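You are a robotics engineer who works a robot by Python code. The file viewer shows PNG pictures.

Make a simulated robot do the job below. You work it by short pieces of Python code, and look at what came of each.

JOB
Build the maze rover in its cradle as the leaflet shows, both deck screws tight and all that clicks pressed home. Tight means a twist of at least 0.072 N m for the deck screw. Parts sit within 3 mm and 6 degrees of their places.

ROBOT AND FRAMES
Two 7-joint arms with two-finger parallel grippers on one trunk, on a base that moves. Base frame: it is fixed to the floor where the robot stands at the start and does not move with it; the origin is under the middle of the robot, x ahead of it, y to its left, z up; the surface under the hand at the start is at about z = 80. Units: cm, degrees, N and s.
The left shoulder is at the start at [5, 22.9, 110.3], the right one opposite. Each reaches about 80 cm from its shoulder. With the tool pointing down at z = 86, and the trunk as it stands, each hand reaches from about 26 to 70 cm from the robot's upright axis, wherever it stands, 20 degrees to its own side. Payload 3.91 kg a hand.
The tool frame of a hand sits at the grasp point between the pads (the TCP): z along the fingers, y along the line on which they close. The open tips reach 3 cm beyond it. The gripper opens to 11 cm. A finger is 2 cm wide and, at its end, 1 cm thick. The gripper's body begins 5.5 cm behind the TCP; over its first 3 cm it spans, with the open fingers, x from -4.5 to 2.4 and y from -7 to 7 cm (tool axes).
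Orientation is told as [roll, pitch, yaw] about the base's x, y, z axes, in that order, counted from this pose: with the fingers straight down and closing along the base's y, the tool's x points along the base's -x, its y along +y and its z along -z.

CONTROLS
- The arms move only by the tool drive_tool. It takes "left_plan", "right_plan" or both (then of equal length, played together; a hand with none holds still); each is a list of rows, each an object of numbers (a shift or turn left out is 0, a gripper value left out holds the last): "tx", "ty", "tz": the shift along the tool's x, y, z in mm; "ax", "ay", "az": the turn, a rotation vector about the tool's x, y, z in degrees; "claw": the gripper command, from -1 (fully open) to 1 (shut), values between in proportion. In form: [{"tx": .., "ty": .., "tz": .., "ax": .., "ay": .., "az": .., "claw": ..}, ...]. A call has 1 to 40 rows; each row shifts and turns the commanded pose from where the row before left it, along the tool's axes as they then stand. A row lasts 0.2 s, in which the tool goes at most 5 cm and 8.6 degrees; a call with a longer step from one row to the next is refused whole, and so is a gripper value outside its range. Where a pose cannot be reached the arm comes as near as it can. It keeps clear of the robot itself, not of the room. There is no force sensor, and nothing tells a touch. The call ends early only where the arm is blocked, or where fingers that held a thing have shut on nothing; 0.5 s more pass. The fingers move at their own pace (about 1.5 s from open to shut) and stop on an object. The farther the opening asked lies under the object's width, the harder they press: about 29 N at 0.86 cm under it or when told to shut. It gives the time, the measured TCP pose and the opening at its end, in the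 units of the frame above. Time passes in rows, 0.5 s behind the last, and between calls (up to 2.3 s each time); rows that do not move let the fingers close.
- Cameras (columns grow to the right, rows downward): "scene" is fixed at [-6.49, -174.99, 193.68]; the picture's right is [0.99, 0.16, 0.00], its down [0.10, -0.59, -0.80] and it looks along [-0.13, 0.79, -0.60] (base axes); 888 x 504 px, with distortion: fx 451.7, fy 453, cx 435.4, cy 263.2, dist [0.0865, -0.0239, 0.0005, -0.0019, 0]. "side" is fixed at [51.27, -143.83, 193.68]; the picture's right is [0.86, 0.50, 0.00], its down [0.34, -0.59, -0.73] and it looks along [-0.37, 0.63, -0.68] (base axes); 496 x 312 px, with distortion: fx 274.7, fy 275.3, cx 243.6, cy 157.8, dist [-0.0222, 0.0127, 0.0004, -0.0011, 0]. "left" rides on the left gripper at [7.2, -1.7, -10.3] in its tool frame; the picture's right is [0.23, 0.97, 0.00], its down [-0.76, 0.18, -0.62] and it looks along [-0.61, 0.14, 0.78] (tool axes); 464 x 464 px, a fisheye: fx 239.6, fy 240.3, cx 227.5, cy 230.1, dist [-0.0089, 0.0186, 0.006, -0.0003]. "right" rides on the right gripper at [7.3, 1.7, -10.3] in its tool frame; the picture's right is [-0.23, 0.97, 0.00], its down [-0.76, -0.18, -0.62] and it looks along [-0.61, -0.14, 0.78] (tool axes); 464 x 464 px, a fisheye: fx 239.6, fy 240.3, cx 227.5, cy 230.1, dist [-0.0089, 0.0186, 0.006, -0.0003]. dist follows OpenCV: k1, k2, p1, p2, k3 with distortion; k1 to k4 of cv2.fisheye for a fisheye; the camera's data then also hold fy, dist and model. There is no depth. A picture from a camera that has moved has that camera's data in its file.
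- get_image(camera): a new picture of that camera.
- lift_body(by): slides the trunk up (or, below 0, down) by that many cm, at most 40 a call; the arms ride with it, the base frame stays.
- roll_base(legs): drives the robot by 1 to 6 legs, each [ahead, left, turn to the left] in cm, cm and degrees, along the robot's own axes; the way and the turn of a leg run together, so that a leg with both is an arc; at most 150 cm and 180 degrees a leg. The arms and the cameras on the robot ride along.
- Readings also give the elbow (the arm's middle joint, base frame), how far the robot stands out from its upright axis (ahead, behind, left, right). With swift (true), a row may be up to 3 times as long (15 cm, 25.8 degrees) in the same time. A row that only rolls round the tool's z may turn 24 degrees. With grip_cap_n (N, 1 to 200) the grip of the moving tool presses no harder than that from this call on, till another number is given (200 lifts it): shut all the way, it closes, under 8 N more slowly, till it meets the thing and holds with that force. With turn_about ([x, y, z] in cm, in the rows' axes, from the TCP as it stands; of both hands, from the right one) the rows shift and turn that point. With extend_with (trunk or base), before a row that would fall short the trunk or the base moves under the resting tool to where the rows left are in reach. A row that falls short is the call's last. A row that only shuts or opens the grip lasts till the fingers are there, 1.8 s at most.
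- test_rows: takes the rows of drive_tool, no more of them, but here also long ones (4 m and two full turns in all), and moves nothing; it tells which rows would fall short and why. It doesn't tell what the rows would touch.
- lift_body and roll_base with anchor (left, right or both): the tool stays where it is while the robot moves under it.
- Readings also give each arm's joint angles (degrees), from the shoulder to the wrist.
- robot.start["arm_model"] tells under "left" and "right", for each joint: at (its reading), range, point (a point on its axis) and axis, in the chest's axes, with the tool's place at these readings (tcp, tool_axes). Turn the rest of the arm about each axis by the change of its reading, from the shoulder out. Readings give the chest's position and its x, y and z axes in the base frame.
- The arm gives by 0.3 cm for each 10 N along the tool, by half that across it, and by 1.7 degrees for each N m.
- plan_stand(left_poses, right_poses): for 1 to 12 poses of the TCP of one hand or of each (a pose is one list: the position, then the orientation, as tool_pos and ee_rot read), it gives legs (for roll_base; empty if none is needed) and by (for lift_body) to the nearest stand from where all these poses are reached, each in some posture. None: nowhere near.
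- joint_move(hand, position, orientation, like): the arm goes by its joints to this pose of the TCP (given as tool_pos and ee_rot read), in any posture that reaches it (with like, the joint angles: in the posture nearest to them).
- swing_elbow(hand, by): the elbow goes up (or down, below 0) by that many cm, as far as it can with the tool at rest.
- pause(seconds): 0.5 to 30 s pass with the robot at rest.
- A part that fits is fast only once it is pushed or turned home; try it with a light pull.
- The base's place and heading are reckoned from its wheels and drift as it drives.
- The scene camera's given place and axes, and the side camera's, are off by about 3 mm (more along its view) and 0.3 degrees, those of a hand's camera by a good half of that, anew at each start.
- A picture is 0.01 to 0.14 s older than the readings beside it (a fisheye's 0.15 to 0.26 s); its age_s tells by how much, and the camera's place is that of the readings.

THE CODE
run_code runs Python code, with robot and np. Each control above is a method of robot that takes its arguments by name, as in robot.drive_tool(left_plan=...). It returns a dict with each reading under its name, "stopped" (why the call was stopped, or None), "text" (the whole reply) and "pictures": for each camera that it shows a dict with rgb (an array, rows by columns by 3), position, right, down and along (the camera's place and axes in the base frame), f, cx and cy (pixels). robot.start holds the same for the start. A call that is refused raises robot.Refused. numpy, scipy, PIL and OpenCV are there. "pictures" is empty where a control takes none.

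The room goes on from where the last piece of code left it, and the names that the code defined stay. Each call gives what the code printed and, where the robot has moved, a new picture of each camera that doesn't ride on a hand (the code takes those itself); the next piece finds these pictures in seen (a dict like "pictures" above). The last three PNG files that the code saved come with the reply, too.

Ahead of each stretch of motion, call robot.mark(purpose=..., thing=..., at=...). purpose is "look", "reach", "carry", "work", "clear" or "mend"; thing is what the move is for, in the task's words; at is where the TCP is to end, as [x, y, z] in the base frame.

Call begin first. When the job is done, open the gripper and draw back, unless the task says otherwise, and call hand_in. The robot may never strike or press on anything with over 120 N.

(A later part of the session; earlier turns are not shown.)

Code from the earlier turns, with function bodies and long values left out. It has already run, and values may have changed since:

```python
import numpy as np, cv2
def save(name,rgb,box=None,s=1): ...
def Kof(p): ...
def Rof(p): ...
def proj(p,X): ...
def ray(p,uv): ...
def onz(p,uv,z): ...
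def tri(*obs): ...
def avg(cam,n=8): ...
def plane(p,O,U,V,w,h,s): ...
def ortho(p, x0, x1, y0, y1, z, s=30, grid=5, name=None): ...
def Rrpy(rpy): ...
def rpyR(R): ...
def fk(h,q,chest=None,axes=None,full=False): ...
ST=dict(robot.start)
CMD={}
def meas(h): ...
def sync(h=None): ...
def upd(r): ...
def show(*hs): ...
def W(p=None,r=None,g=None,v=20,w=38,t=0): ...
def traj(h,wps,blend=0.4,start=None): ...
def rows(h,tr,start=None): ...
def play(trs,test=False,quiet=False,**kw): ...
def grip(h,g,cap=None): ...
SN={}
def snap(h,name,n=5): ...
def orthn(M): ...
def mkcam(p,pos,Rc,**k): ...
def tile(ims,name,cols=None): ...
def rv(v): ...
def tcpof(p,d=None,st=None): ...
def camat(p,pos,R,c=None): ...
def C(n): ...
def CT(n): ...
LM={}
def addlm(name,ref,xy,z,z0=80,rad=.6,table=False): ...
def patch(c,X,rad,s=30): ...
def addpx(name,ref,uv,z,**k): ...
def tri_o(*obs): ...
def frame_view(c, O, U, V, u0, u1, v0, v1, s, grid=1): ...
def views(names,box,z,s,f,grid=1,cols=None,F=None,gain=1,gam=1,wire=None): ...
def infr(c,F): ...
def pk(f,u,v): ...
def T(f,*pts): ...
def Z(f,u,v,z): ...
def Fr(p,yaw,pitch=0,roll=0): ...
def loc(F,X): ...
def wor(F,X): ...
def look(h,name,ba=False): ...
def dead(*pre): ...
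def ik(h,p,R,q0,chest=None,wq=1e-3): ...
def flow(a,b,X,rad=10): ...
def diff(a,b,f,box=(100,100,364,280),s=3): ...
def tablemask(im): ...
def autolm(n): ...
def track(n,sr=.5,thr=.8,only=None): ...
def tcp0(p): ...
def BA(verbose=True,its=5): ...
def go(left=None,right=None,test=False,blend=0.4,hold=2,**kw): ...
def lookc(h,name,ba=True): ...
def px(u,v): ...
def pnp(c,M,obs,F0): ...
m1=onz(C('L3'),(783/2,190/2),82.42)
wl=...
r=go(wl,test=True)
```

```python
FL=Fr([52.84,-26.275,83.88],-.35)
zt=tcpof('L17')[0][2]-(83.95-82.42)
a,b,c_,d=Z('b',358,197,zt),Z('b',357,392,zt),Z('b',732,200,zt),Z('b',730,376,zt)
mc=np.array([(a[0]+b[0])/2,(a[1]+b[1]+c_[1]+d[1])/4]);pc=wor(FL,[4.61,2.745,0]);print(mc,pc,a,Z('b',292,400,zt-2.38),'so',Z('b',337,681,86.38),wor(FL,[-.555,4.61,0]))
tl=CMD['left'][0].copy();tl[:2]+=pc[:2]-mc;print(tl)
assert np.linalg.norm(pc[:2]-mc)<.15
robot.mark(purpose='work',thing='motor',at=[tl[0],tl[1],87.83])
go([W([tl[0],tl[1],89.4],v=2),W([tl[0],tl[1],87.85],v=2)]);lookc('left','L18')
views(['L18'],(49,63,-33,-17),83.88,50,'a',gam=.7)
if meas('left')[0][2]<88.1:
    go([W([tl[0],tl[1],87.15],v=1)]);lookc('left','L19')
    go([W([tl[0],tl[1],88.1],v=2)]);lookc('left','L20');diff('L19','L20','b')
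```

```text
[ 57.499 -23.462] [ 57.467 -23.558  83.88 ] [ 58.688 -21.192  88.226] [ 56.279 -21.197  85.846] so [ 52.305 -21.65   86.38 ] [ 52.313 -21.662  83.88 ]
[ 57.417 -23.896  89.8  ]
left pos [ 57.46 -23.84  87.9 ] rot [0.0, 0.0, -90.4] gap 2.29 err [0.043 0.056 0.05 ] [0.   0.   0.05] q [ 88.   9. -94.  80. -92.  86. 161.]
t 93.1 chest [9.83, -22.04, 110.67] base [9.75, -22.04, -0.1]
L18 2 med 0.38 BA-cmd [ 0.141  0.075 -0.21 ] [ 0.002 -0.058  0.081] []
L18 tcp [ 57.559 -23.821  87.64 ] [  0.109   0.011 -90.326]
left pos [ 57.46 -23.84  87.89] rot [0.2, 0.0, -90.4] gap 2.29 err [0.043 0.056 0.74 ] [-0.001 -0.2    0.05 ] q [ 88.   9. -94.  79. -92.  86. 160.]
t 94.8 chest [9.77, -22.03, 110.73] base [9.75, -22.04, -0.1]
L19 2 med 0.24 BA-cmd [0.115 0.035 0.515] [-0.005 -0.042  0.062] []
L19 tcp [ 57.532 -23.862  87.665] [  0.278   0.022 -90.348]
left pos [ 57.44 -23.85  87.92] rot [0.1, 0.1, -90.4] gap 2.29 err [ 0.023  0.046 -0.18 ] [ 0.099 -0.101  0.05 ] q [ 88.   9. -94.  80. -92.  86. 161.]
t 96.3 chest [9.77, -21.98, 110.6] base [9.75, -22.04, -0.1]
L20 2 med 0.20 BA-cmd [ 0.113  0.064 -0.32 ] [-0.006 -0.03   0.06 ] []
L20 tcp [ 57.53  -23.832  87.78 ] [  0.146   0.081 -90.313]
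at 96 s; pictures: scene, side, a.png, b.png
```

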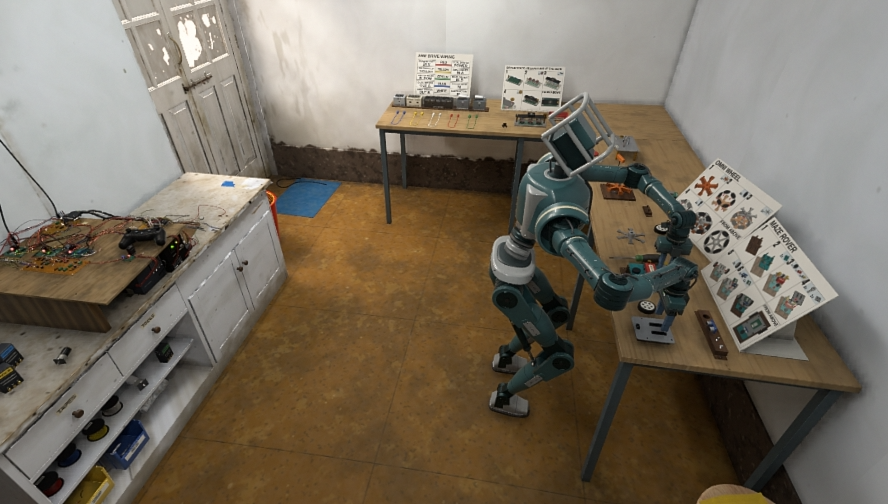

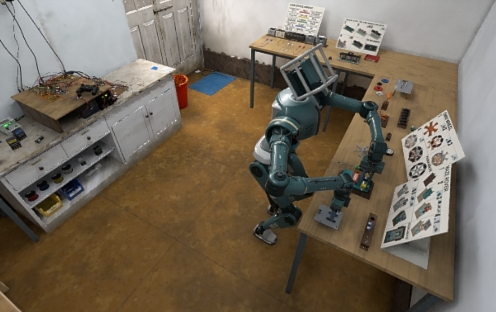

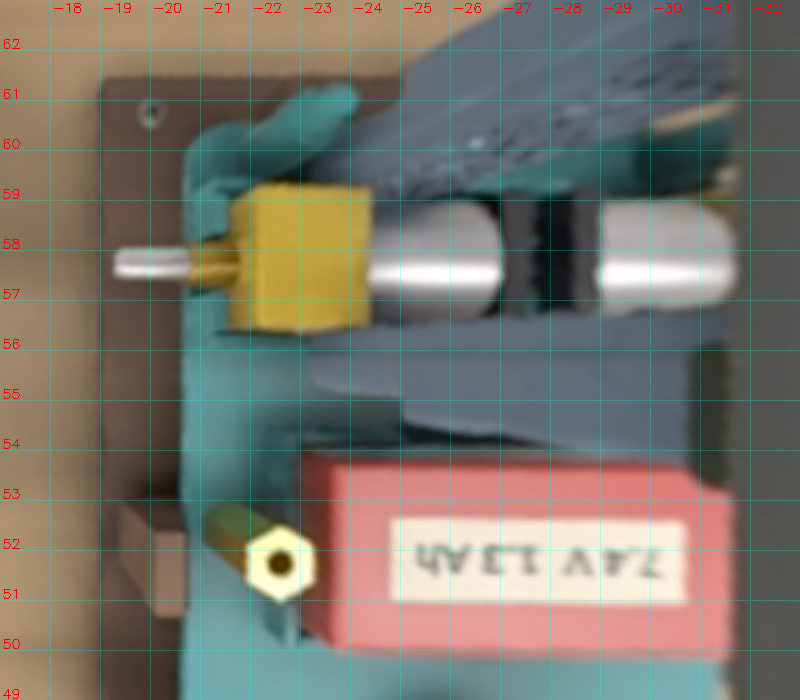

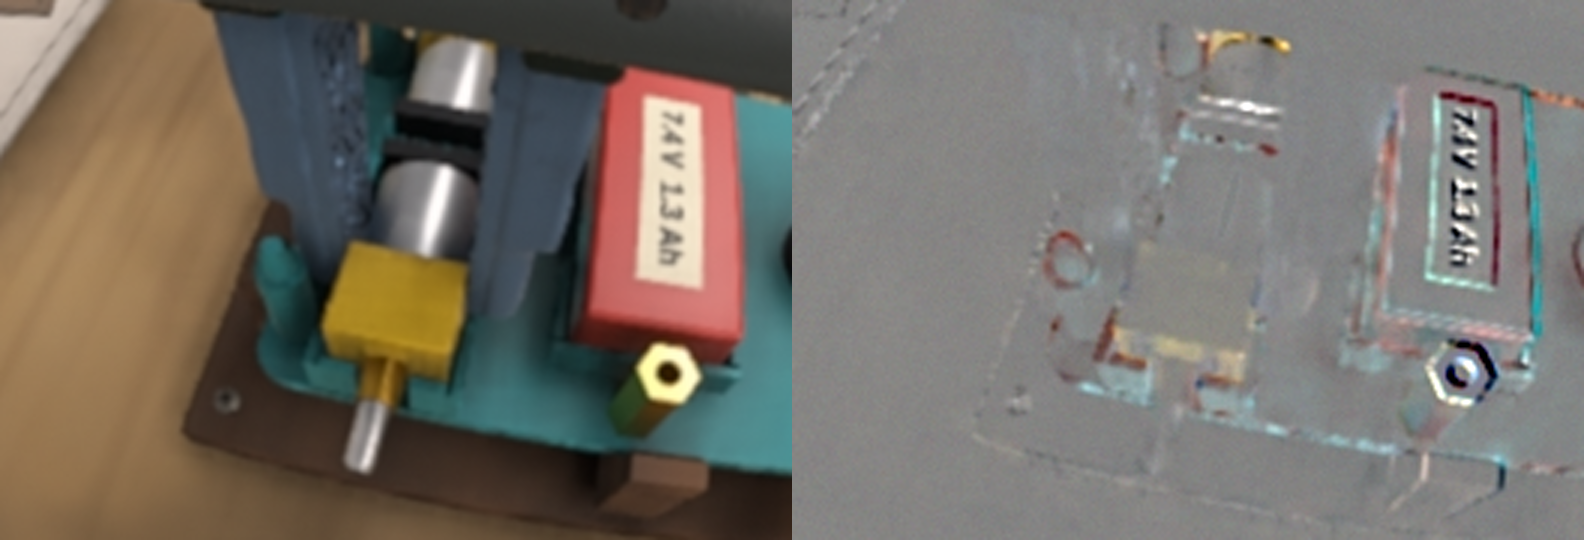

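```python
def Rax(x,z):
    z=np.array(z,float);z/=np.linalg.norm(z);x=np.array(x,float);x-=z*(x@z);x/=np.linalg.norm(x);return np.c_[x,np.cross(z,x),z]
def simq(h,wps,q=None,start=None,chest=None):
    q=np.array(ST[h+'_joint angles']) if q is None else q;st=start or CMD[h]
    for w in wps:
        tr=traj(h,[w],0,st)
        for p,R,g in tr[::-2][::-1]: q,e,el=ik(h,p,R,q,chest,1e-2)
        st=tr[-1][:2];print(st[0],np.round(q),round(e,2),np.round(el))
    return q
for yw,up in((183,1),(3,-1)):
    simq('left',[W([54,3,93],[0,0,183]),W([54,3,93],[0,0,(183+yw)/2]),W([51.5,-13,83.3],[0,0,yw]),W([51.5,-13,92]),W([48,-14,100],Rax([0,0,up],[0,-1,0]))])
robot.mark(purpose='clear',thing='motor',at=[53,3,92])
go([W([tl[0],tl[1],87.92],v=2)],hold=0,quiet=True)
grip('left',3.1)
go([W([tl[0],tl[1],92],v=10),W([53,3,92],[0,0,183],g=5)])
look('left','L21',True)
views(['R18','R12b','R9','R6'],(40,55,-62,-48.5),82.25,42,'b',cols=2)
save('a.png',SN['L21']['rgb'],None,2)
```

```text
[54.  3. 93.] [ 93.  56. -91. 107. -88.  91.  55.] 0.01 [ 34.  25. 112.]
[54.  3. 93.] [ 93.  56. -91. 107. -88.  91.  55.] 0.0 [ 34.  25. 112.]
[ 51.5 -13.   83.3] [ 83.  31. -96. 105. -99.  82.  78.] 0.01 [ 42.  15. 107.]
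[ 51.5 -13.   92. ] [ 91.  32. -90. 108. -89.  90.  79.] 0.0 [ 42.  16. 111.]
[ 48. -14. 100.] [ 33.  55. -42. 117. -38.  44. -75.] 0.02 [26. 26. 96.]
[54.  3. 93.] [ 93.  56. -91. 107. -88.  91.  55.] 0.01 [ 34.  25. 112.]
[54.  3. 93.] [ 93.  56. -91. 108. -88.  91. -35.] 0.01 [ 34.  25. 111.]
[ 51.5 -13.   83.3] [  84.   31.  -98.  105.  -98.   81. -101.] 0.01 [ 42.  15. 107.]
[ 51.5 -13.   92. ] [  92.   32.  -92.  108.  -89.   89. -101.] 0.0 [ 42.  16. 112.]
[ 48. -14. 100.] [ 113.   53. -141.  117. -139.  -45. -142.] 0.01 [ 33.  25. 117.]
left pos [ 57.49 -23.84  87.8 ] rot [0.1, 0.1, -90.4] gap 3.12 err [ 0.073  0.056 -0.12 ] [ 0.099 -0.101  0.05 ] q [ 88.   9. -94.  80. -92.  86. 161.]
t 97.8 chest [9.76, -21.98, 110.6] base [9.75, -22.04, -0.1]
left pos [52.95  3.02 91.73] rot [-0.2, -0.1, -176.8] gap 5.05 err [-0.05  0.02 -0.27] [0.194 0.111 0.2  ] q [ 90.  57. -90. 110. -90.  90.  56.]
t 101.5 chest [9.76, -21.98, 110.6] base [9.75, -22.04, -0.1]
L21 tracked 12
L21 12 med 0.19 BA-cmd [-0.039 -0.031 -0.036] [-0.037 -0.027 -0.096] []
L21 tcp [52.961  2.969 91.964] [  -0.157   -0.027 -176.962] minus cmd [-0.039 -0.031 -0.036]
at 102 s; pictures: scene, side, b.png, a.png
```

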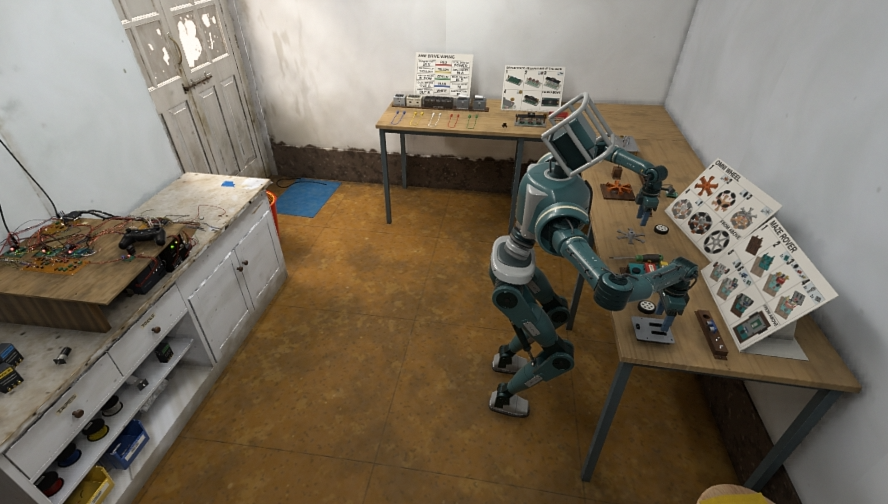

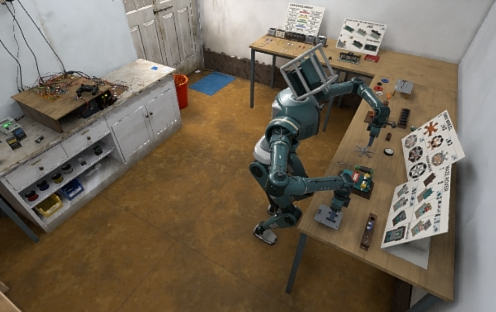

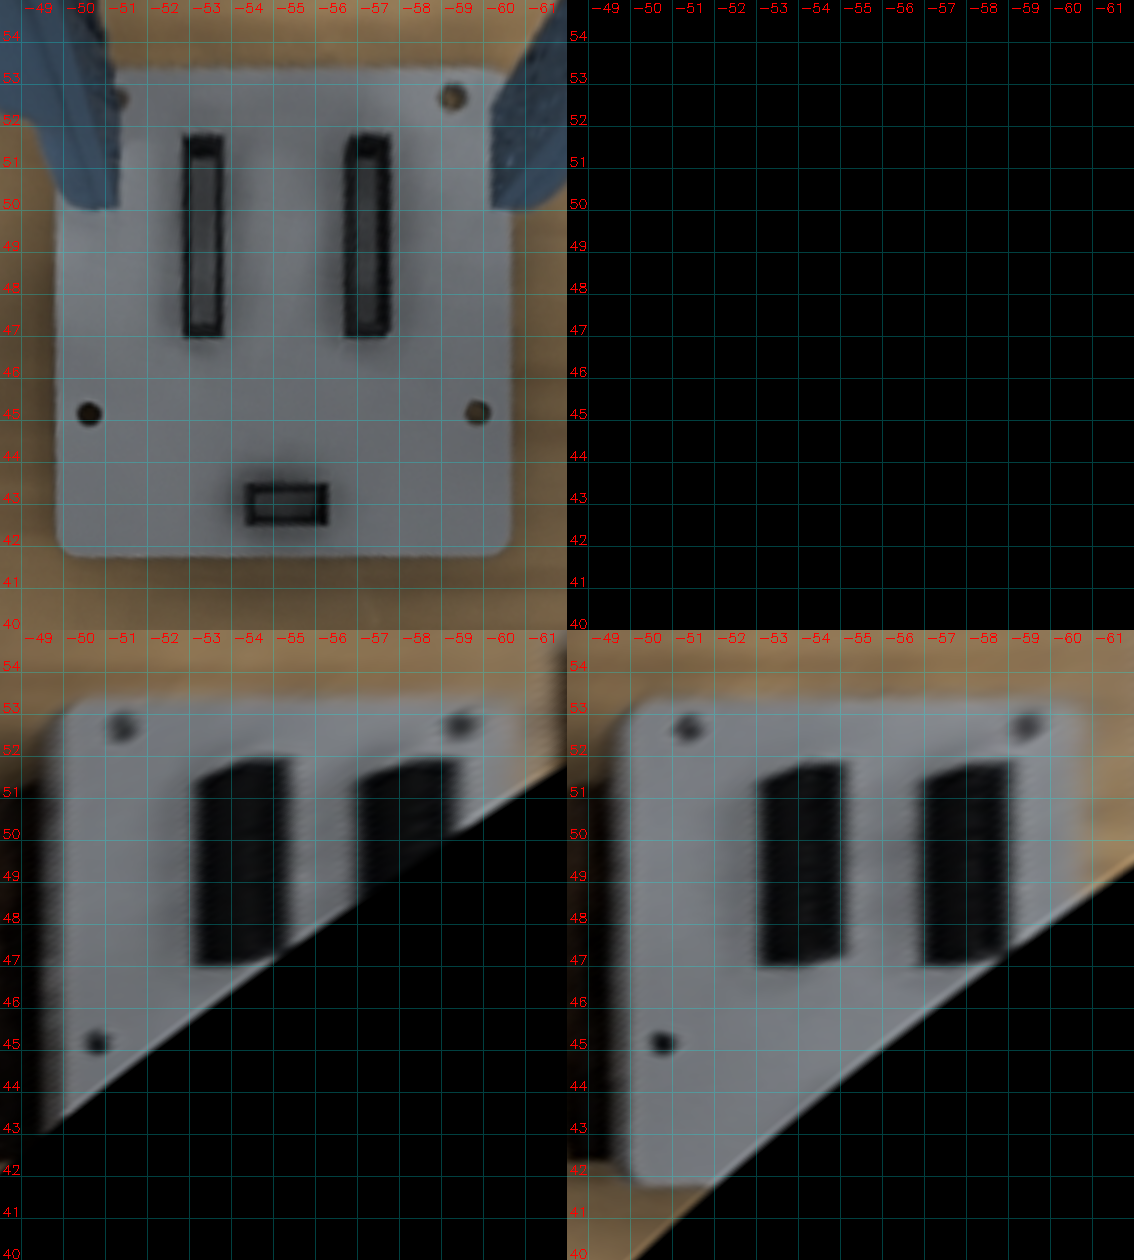

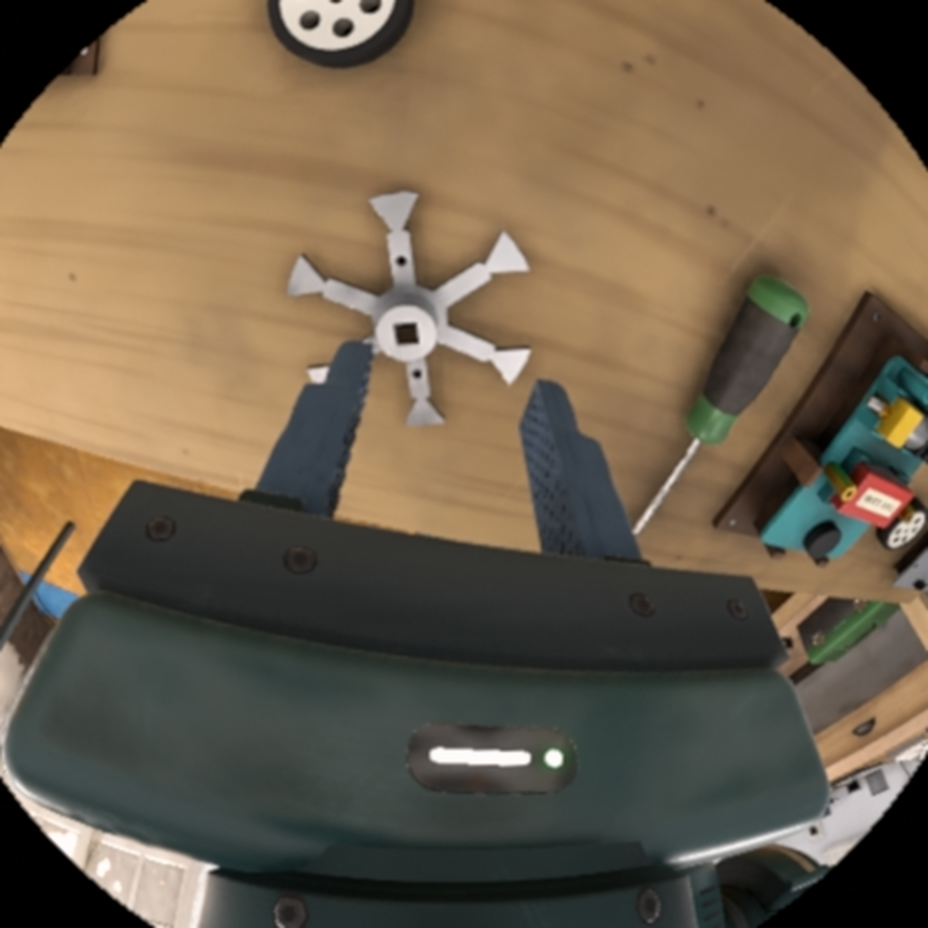

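```python
robot.mark(purpose='reach',thing='deck',at=[48.3,-55.25,85.35])
go(right=[W([48.3,-55.22,87],[0,0,.2],g=6,v=5),W([48.3,-55.22,85.4],v=3)],hold=0)
grip('right',0);look('right','R19',True)
for k in ['deck0','deck1','deck2','deck3']: print(k,LM[k]['X'])
dead('deck')
robot.mark(purpose='carry',thing='deck',at=[55.48,-26.22,89.8])
go(right=[W([48.3,-55.22,89],v=7),W([50,-48,93.2],v=13),W([55.45,-27,93.2],[0,0,-.35],v=15),W([55.45,-26.21,92.6],v=5),W([55.45,-26.21,91.3],v=4)])
look('right','R20',True);look('left','L22')
views(['R19'],(40,55,-62,-48.5),82.27,50,'a')
zt=tcpof('R20')[0][2]-tcpof('R19')[0][2]+82.27
views(['R20'],(43,62,-33.5,-19),zt,55,'b',gam=.7)
save('c.png',SN['L22']['rgb'],(350,140,464,310),6)
```

```text
right pos [ 48.4  -55.27  85.4 ] rot [0.0, 0.0, -0.2] gap 5.96 err [ 0.1  -0.05  0.  ] [ 0.   0.  -0.4] q [  93.   73. -106.  116.   85.  -78.   44.]
t 103.2 chest [9.76, -21.98, 110.6] base [9.75, -22.04, -0.1]
right pos [ 48.28 -55.32  85.29] rot [0.0, 0.0, -0.2] gap 4.64 err [-0.02 -0.1  -0.11] [ 0.   0.  -0.4] q [  93.   73. -105.  116.   85.  -78.   44.]
t 104.3 chest [9.76, -21.98, 110.6] base [9.75, -22.04, -0.1]
R19 tracked 7
R19 7 med 0.10 BA-cmd [ 0.021 -0.038 -0.064] [-0.023  0.012  0.079] []
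R19 tcp [ 48.321 -55.258  85.336] [-0.017  0.065 -0.032] minus cmd [ 0.021 -0.038 -0.064]
deck0 [ 52.601 -51.25   82.337]
deck1 [ 52.605 -59.245  82.343]
deck2 [ 45.122 -50.65   82.347]
deck3 [ 45.129 -59.861  82.358]
right pos [ 55.52 -26.23  91.11] rot [-0.1, 0.1, -0.6] gap 4.64 err [ 0.07 -0.02 -0.19] [-0.099  0.101 -0.25 ] q [ 97.  20. -99.  93.  96. -84.  72.]
t 108.4 chest [9.84, -22.05, 110.26] base [9.75, -22.04, -0.1]
R20 tracked 8
R20 8 med 0.21 BA-cmd [ 0.107 -0.013  0.014] [-0.029  0.021  0.263] [('t3', 1.4)]
R20 tcp [ 55.557 -26.223  91.314] [-0.092  0.111 -0.21 ] minus cmd [ 0.107 -0.013  0.014]
L22 tracked 13
L22 tcp [52.983  2.954 91.936] [  -0.195   -0.061 -176.77 ] minus cmd [-0.017 -0.046 -0.064]
at 108 s; pictures: scene, side, a.png, b.png, c.png
```

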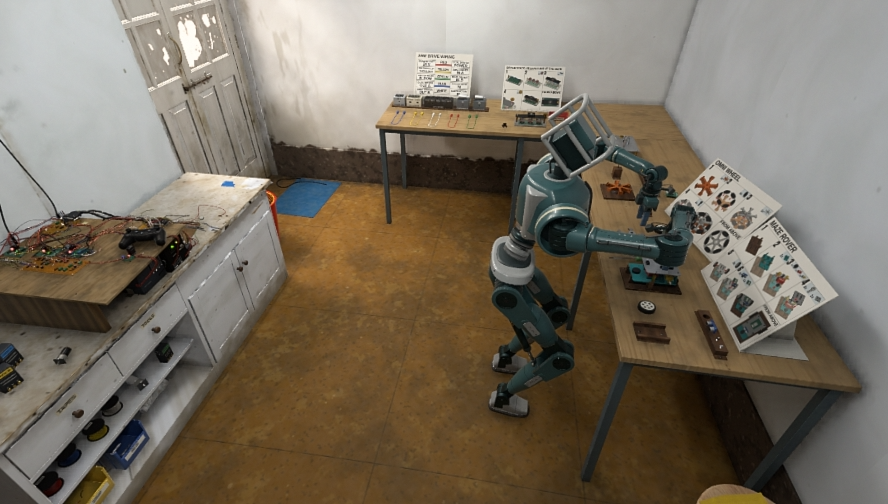

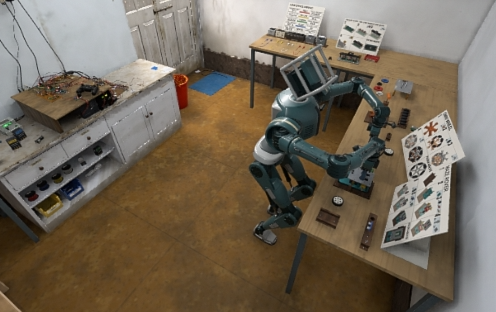

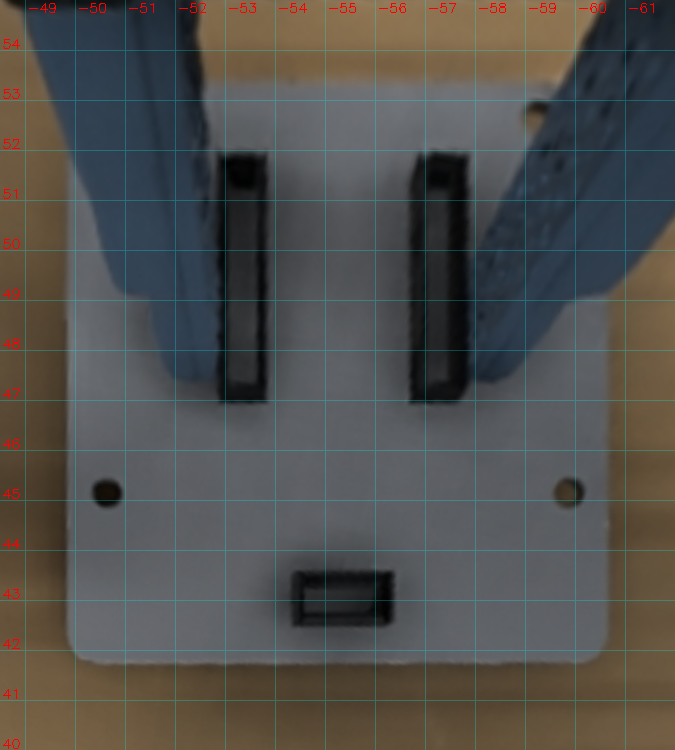

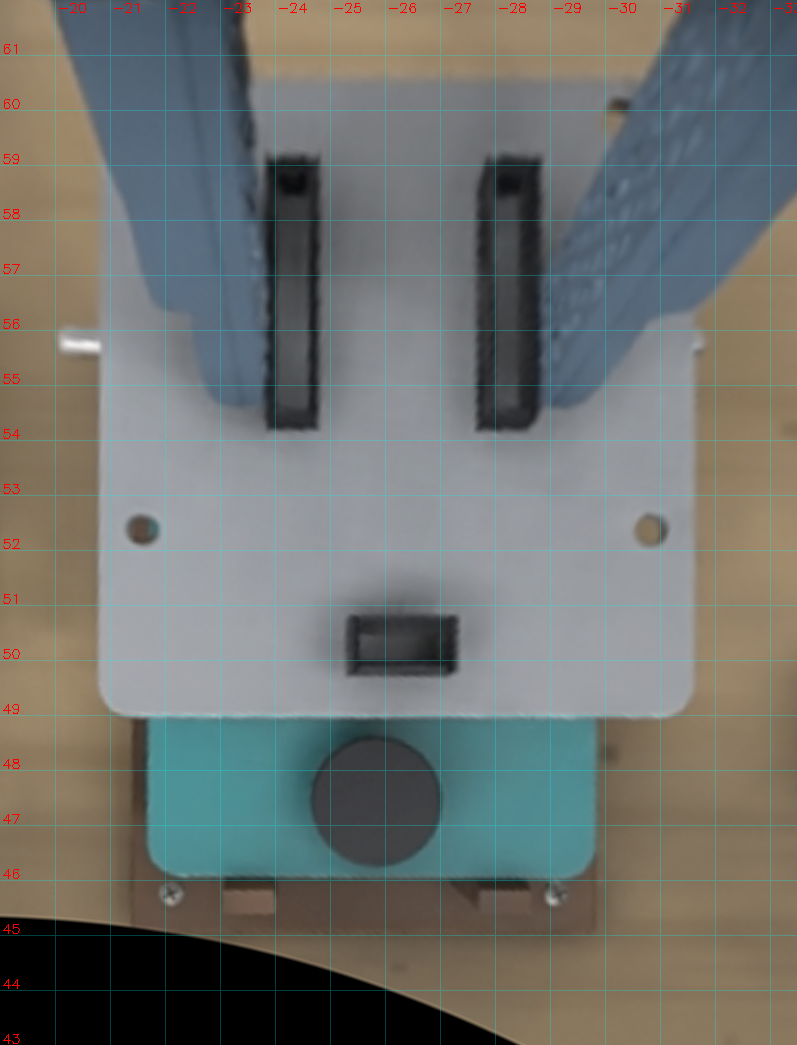

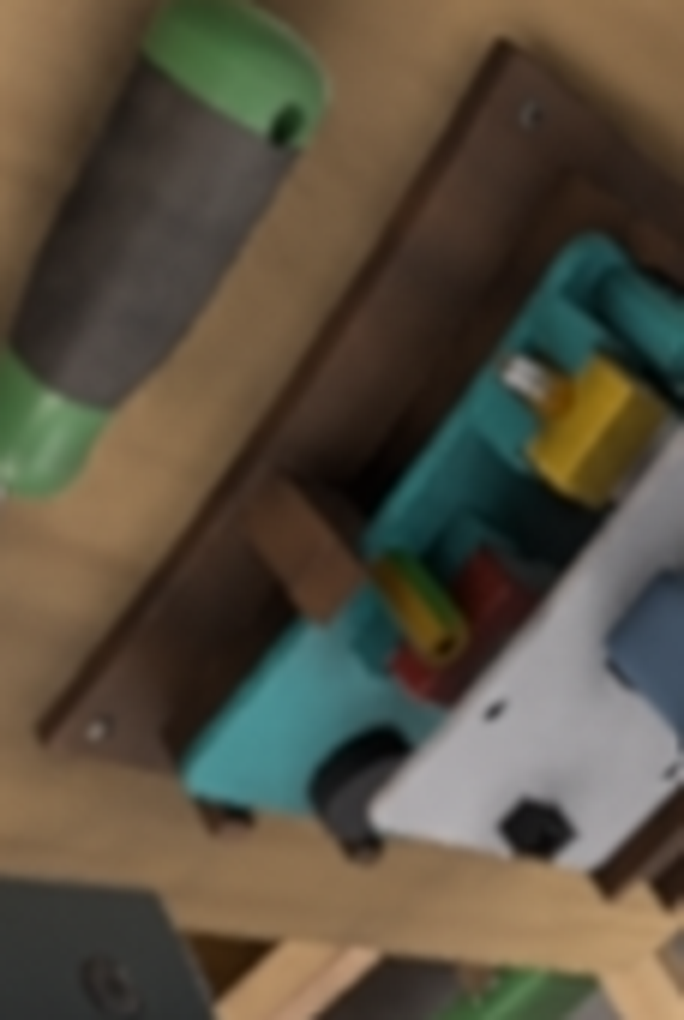

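```python
fl,fr_,le,re=Z('b',200,877,83.88),Z('b',550,878,83.88),Z('b',147,790,83.88),Z('b',597,790,83.88)
print(fl,fr_,le,re,'shafts',Z('b',80,340,85.07),Z('b',700,342,85.07),'caster',Z('b',377,801,84.76))
want=np.array([(fl[0]+fr_[0])/2+7.61-.545,(le[1]+re[1])/2-.03]);have=(Z('b',142,530,zt)+Z('b',651,531,zt))[:2]/2;print(want,have)
tg=CMD['right'][0].copy();tg[:2]+=want-have;assert np.linalg.norm(want-have)<.2
robot.mark(purpose='work',thing='deck',at=[tg[0],tg[1],89.8])
go(right=[W([tg[0],tg[1],90.9],[0,0,-.45],v=2),W([tg[0],tg[1],89.85],v=1.5)]);lookc('right','R21');look('left','L23')
zt=tcpof('R21')[0][2]-tcpof('R19')[0][2]+82.27
views(['R21'],(43,62,-33.5,-19),zt,55,'b',gam=.7)
save('c.png',SN['L23']['rgb'],(350,140,464,310),6)
```

```text
[ 45.287 -22.047  83.88 ] [ 45.263 -30.502  83.88 ] [ 47.389 -20.767  83.88 ] [ 47.389 -31.637  83.88 ] shafts [ 57.594 -19.504  85.07 ] [ 57.549 -33.472  85.07 ] caster [ 47.186 -26.229  84.76 ]
[ 52.34  -26.232] [ 52.355 -26.209]
right pos [ 55.55 -26.2   89.93] rot [-0.1, 0.1, -0.6] gap 4.64 err [0.115 0.033 0.08 ] [-0.099  0.101 -0.15 ] q [ 95.  20. -99.  93.  95. -82.  72.]
t 110.4 chest [9.83, -22.05, 110.26] base [9.75, -22.04, -0.1]
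R21 6 med 0.13 BA-cmd [ 0.09  -0.    -0.014] [ 0.007  0.031 -0.044] []
R21 tcp [ 55.525 -26.233  89.836] [-0.084  0.141 -0.527]
L23 tracked 12
L23 tcp [52.981  2.952 91.936] [  -0.196   -0.057 -176.771] minus cmd [-0.019 -0.048 -0.064]
at 110 s; pictures: scene, side, b.png, c.png
```

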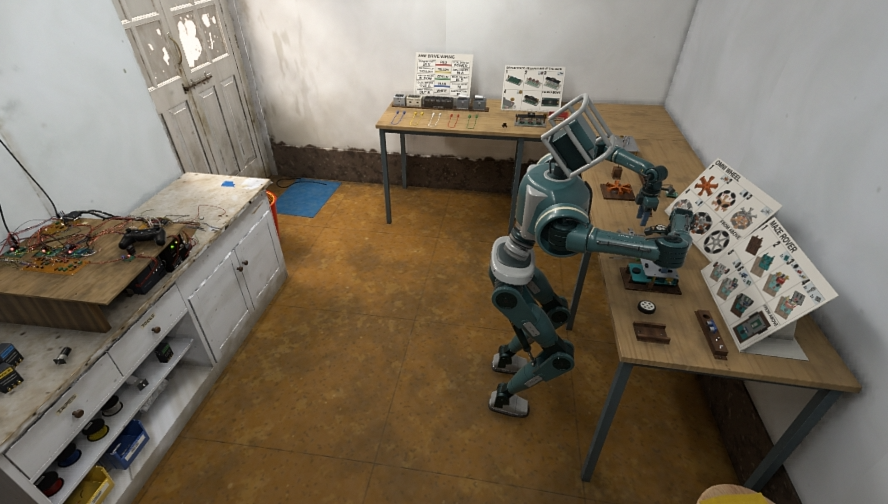

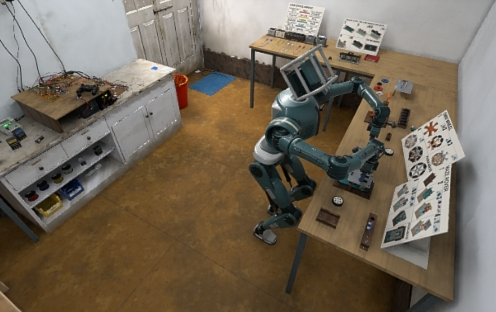

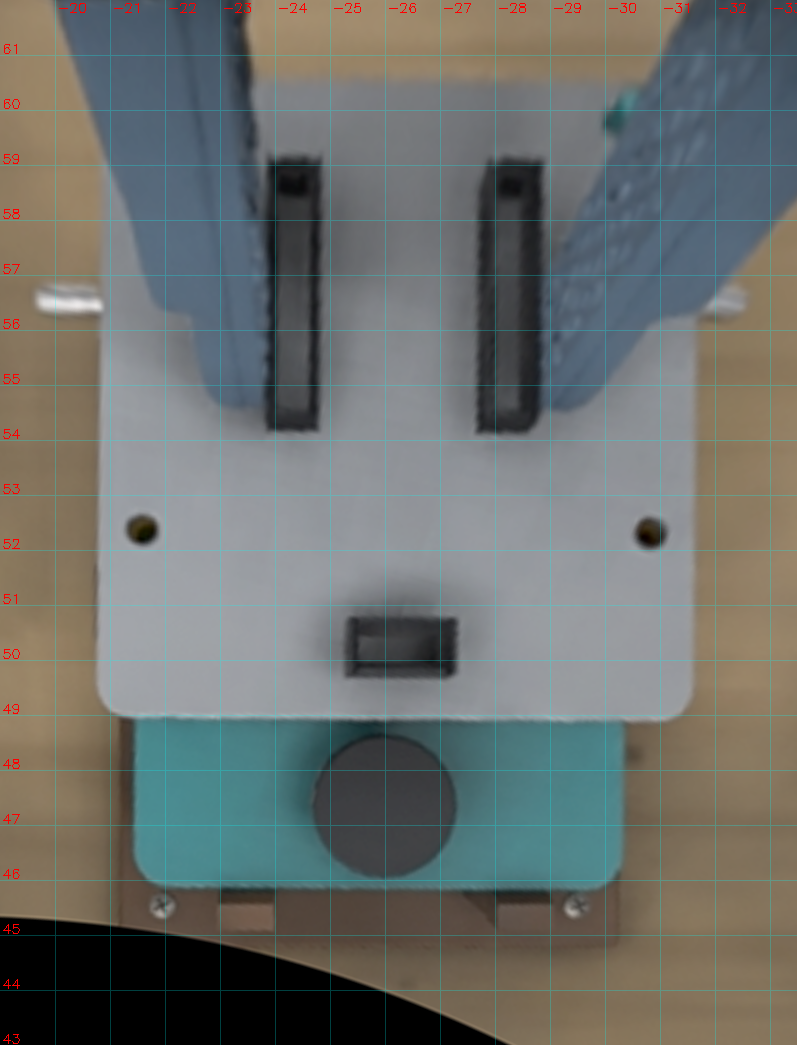

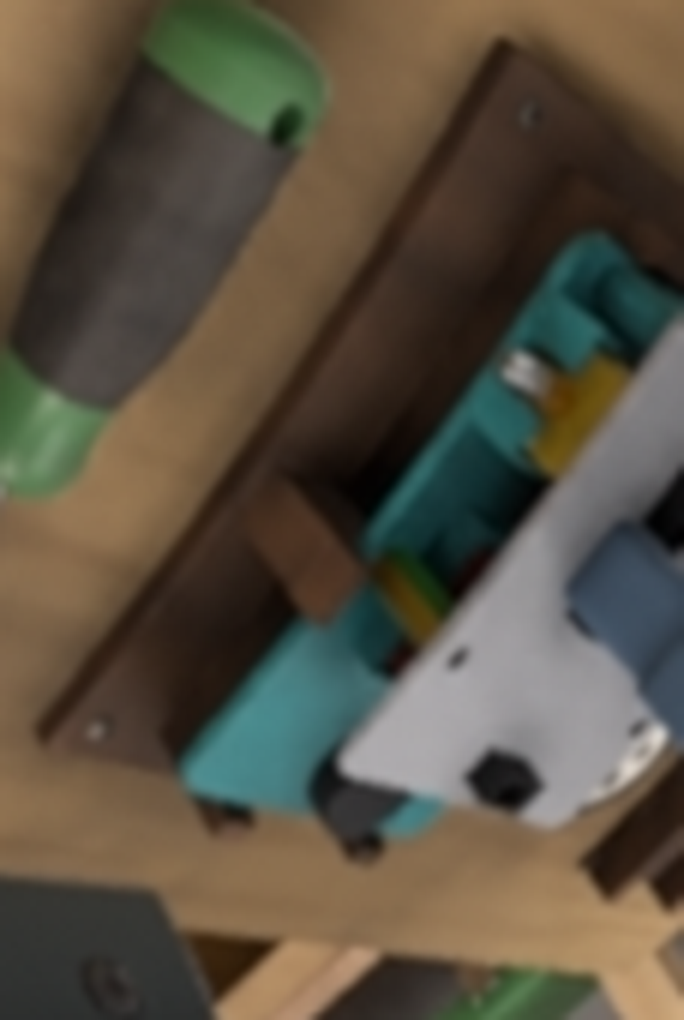

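```python
go(right=[W([tg[0],tg[1],89.35],v=1)]);lookc('right','R22');diff('R21','R22','a')
robot.mark(purpose='clear',thing='deck',at=[tg[0],tg[1],93])
go(right=[W([tg[0],tg[1],89.78],v=2)],hold=0,quiet=True)
grip('right',5.6);lookc('right','R23')
robot.mark(purpose='reach',thing='deck screw',at=[66.55,-56.93,85.9])
go(right=[W([tg[0],tg[1],92.5],v=10),W([65.5,-55,91.5],[0,0,80],g=2.4),W([66.53,-56.9,88],[0,0,90],v=8)])
look('right','R24',True)
views(['R24','R5','R4'],(64.5,68.5,-61.5,-55.5),83.4,85,'b',gam=.7)
views(['R23'],(43,62,-33.5,-19),86.75,55,'c',gam=.7)
```

```text
right pos [ 55.53 -26.18  89.68] rot [-0.1, 0.1, -0.6] gap 4.64 err [0.095 0.053 0.33 ] [-0.099  0.101 -0.15 ] q [  96.   20. -100.   93.   95.  -81.   72.]
t 111.9 chest [9.66, -22.02, 110.14] base [9.75, -22.04, -0.1]
R22 6 med 0.05 BA-cmd [0.094 0.005 0.345] [ 0.01   0.006 -0.037] []
R22 tcp [ 55.529 -26.228  89.695] [-0.064  0.096 -0.583]
right pos [ 55.47 -26.22  89.63] rot [-0.1, 0.1, -0.6] gap 5.56 err [ 0.035  0.013 -0.15 ] [-0.099  0.101 -0.15 ] q [  96.   20. -100.   93.   95.  -82.   72.]
t 114.3 chest [9.84, -22.0, 110.23] base [9.75, -22.04, -0.1]
R23 6 med 0.08 BA-cmd [ 0.094 -0.058  0.044] [ 0.007  0.004 -0.066] []
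R23 tcp [ 55.529 -26.291  89.824] [-0.079  0.095 -0.562]
right pos [ 66.72 -56.92  87.84] rot [0.0, -0.1, 90.0] gap 2.34 err [ 0.19 -0.02 -0.16] [ 0.1 -0.  -0. ] q [ 91.  45. -99.  66.  94. -83. -69.]
t 118.1 chest [9.85, -21.99, 110.27] base [9.75, -22.04, -0.1]
R24 tracked 3
R24 3 med 0.19 BA-cmd [ 0.009 -0.01  -0.104] [-0.     0.006 -0.1  ] []
R24 tcp [ 66.539 -56.91   87.896] [ 0.075 -0.049 89.902] minus cmd [ 0.009 -0.01  -0.104]
at 118 s; pictures: scene, side, a.png, b.png, c.png
```

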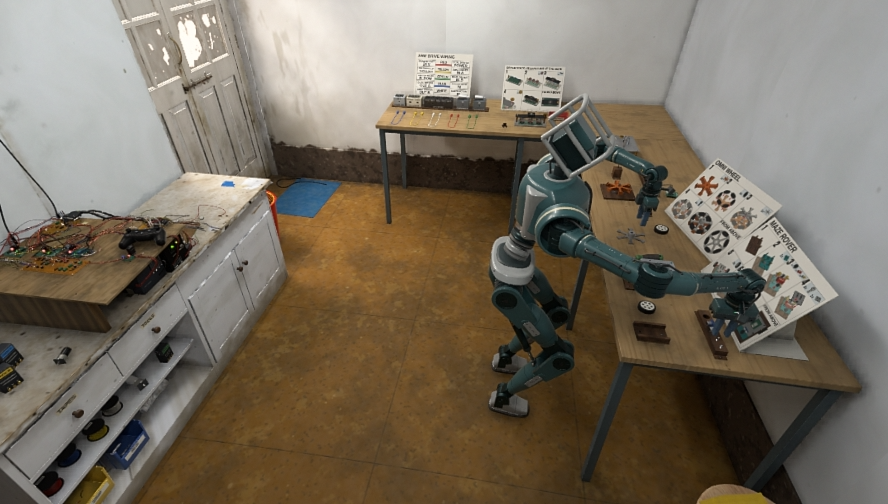

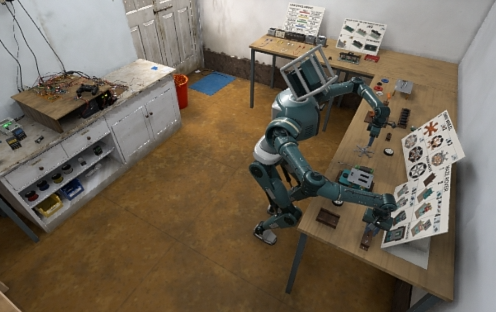

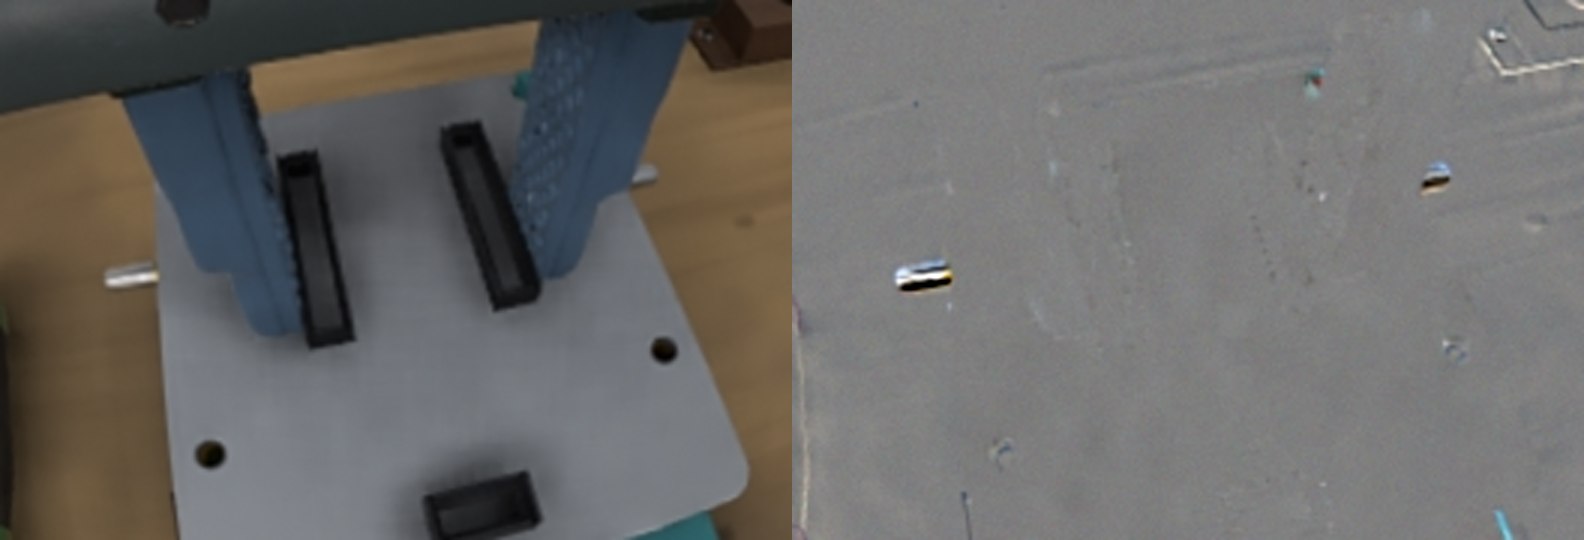

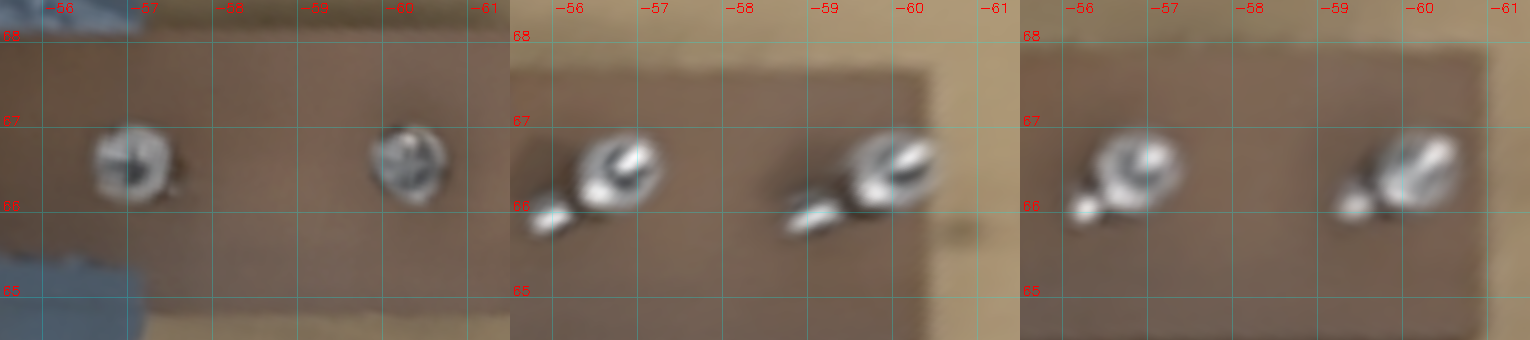

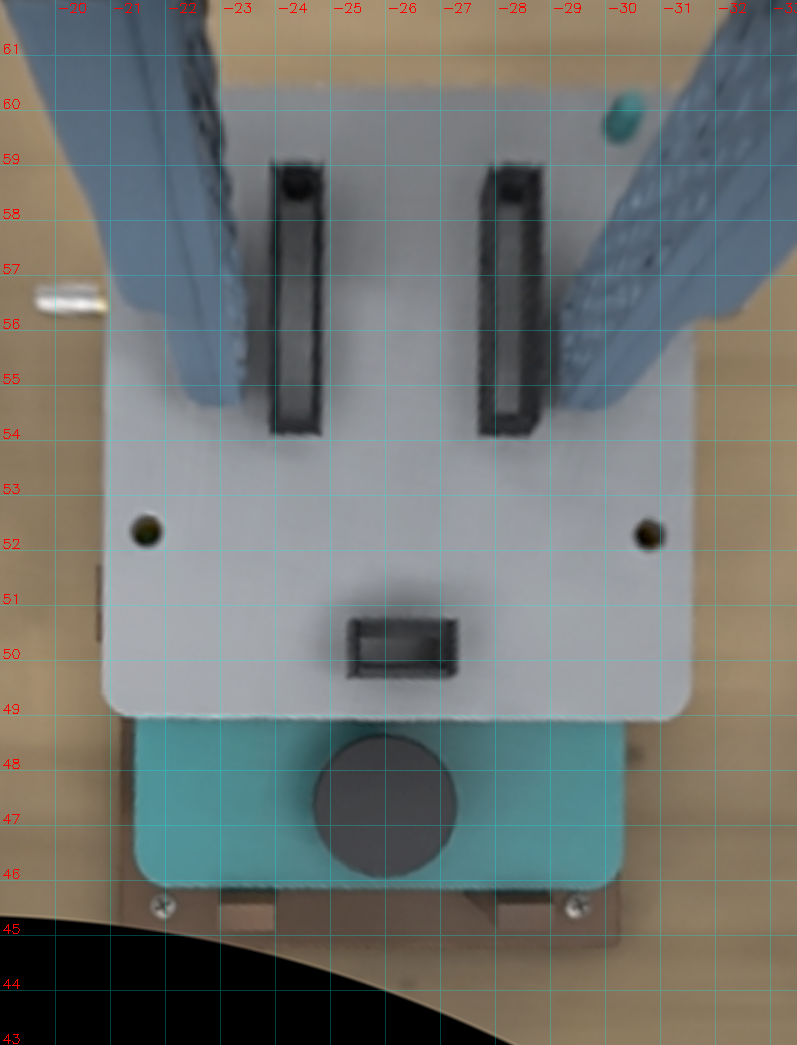

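```python
s1,e1=T('b',(132,165),(623,168),(1141,167));s2,e2=T('b',(408,163),(897,167),(1420,168));print(s1,e1,s2,e2,Z('b',132,165,s1[2]))
print('base of shank', Z('b',540,226,82.44),Z('b',795,224,82.44))
HL,HR=Z('c',146,531,86.65),Z('c',649,535,86.65);print(HL,HR)
for nm,X in(('dhL',HL),('dhR',HR)): addlm(nm,'R23',X[:2],86.65,86.65,rad=.55)
tile([cv2.resize(SN['R24']['rgb'][135:215,190:270],None,fx=8,fy=8,interpolation=cv2.INTER_CUBIC),cv2.resize(SN['R6']['rgb'][40:120,320:400],None,fx=8,fy=8,interpolation=cv2.INTER_CUBIC)],'a.png')
```

```text
[ 66.587 -56.987  83.264] [0.2 0.3 0.2] [ 66.597 -60.271  83.261] [0.1 0.4 0.4] [ 66.575 -56.988  83.264]
base of shank [ 66.338 -56.747  82.44 ] [ 66.364 -59.98   82.44 ]
[ 52.375 -21.634  86.65 ] [ 52.302 -30.848  86.65 ]
at 118 s; pictures: a.png
```

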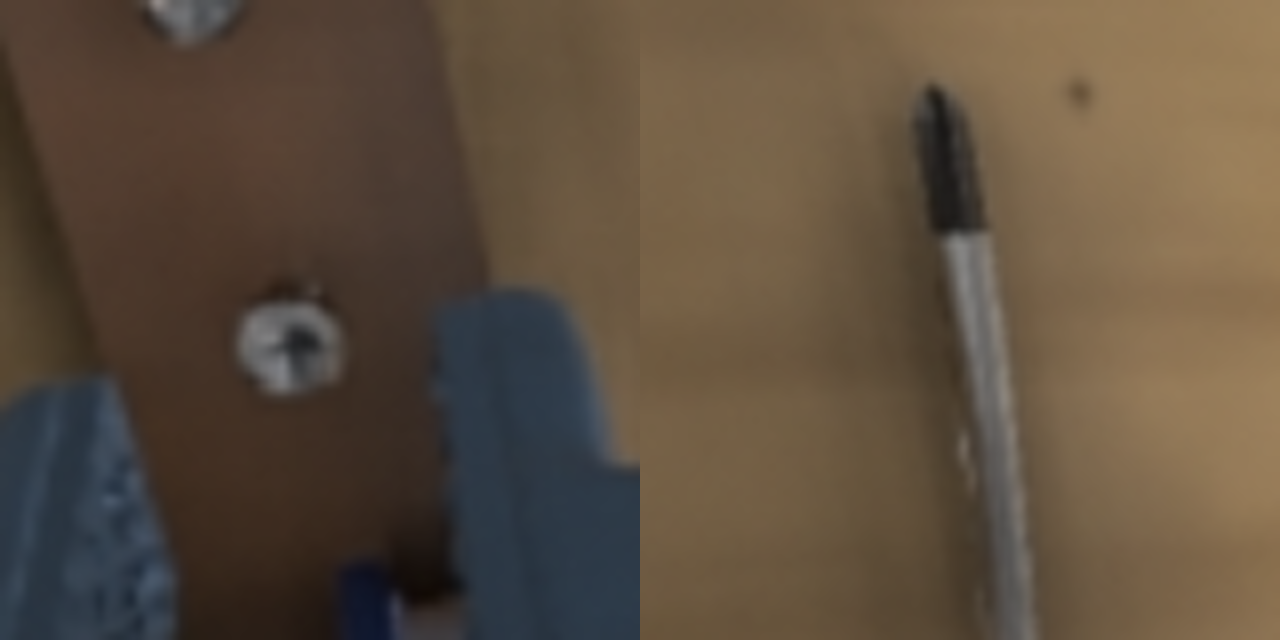

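```python
go(right=[W([66.57,-56.98,87],v=3),W([66.57,-56.98,86.0],v=2.5)],hold=0)
grip('right',0,cap=15);look('right','R25',True)
robot.mark(purpose='carry',thing='deck screw',at=[HL[0],HL[1],90.2])
wr=[W([66.57,-56.98,88],v=4),W([65,-53,92.5],[0,0,100],v=14),W([HL[0]-.05,HL[1]-1,93],[0,0,178],v=18),W([HL[0]-.05,HL[1],92.5],[0,0,180],v=6),W([HL[0]-.05,HL[1],91.7],v=4)]
r=go(right=wr,test=True)
if 'every' in r['text']:
    go(right=wr);look('right','R26',True);look('left','L24')
    def crop(n,c,r=30,s=10): return cv2.resize(SN[n]['rgb'][int(c[1])-r:int(c[1])+r,int(c[0])-r:int(c[0])+r],None,fx=s,fy=s,interpolation=cv2.INTER_CUBIC)
    tile([crop('R25',(228,185),35),crop('R26',(228,185),35)],'a.png')
    save('b.png',SN['R26']['rgb'],None,2);save('c.png',SN['L24']['rgb'],(350,140,464,310),6)
```

```text
right pos [ 66.66 -57.01  85.99] rot [0.0, -0.1, 90.0] gap 2.34 err [ 0.09 -0.03 -0.01] [ 0.1 -0.  -0. ] q [ 89.  45. -99.  66.  94. -81. -70.]
t 119.7 chest [9.84, -22.0, 110.27] base [9.75, -22.04, -0.1]
right pos [ 66.66 -57.02  85.98] rot [0.1, -0.2, 89.8] gap 0.84 err [ 0.09 -0.04 -0.02] [ 0.2  0.1 -0.2] q [ 89.  45. -99.  66.  94. -81. -70.]
t 121.0 chest [9.84, -22.0, 110.27] base [9.75, -22.04, -0.1]
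R25 tracked 4
R25 4 med 0.05 BA-cmd [ 0.008 -0.038 -0.008] [-0.011 -0.02   0.041] []
R25 tcp [ 66.578 -57.018  85.992] [ 0.112 -0.121 89.873] minus cmd [ 0.008 -0.038 -0.008]
22 rows: every row is in reach
right pos [ 52.59 -21.63  91.67] rot [-0.3, -0.1, 179.7] gap 0.83 err [ 0.265  0.004 -0.03 ] [ 0.3    0.099 -0.3  ] q [  95.   15.  -95.   95.   95.  -85. -100.]
t 125.5 chest [9.88, -21.95, 110.38] base [9.75, -22.04, -0.1]
R26 tracked 16
R26 16 med 0.14 BA-cmd [ 0.091 -0.027 -0.021] [-0.033  0.029 -0.058] []
R26 tcp [ 52.416 -21.661  91.679] [ -0.245  -0.154 179.691] minus cmd [ 0.091 -0.027 -0.021]
L24 tracked 13
L24 tcp [52.982  2.95  91.94 ] [  -0.197   -0.051 -176.773] minus cmd [-0.018 -0.05  -0.06 ]
at 126 s; pictures: scene, side, a.png, b.png, c.png
```

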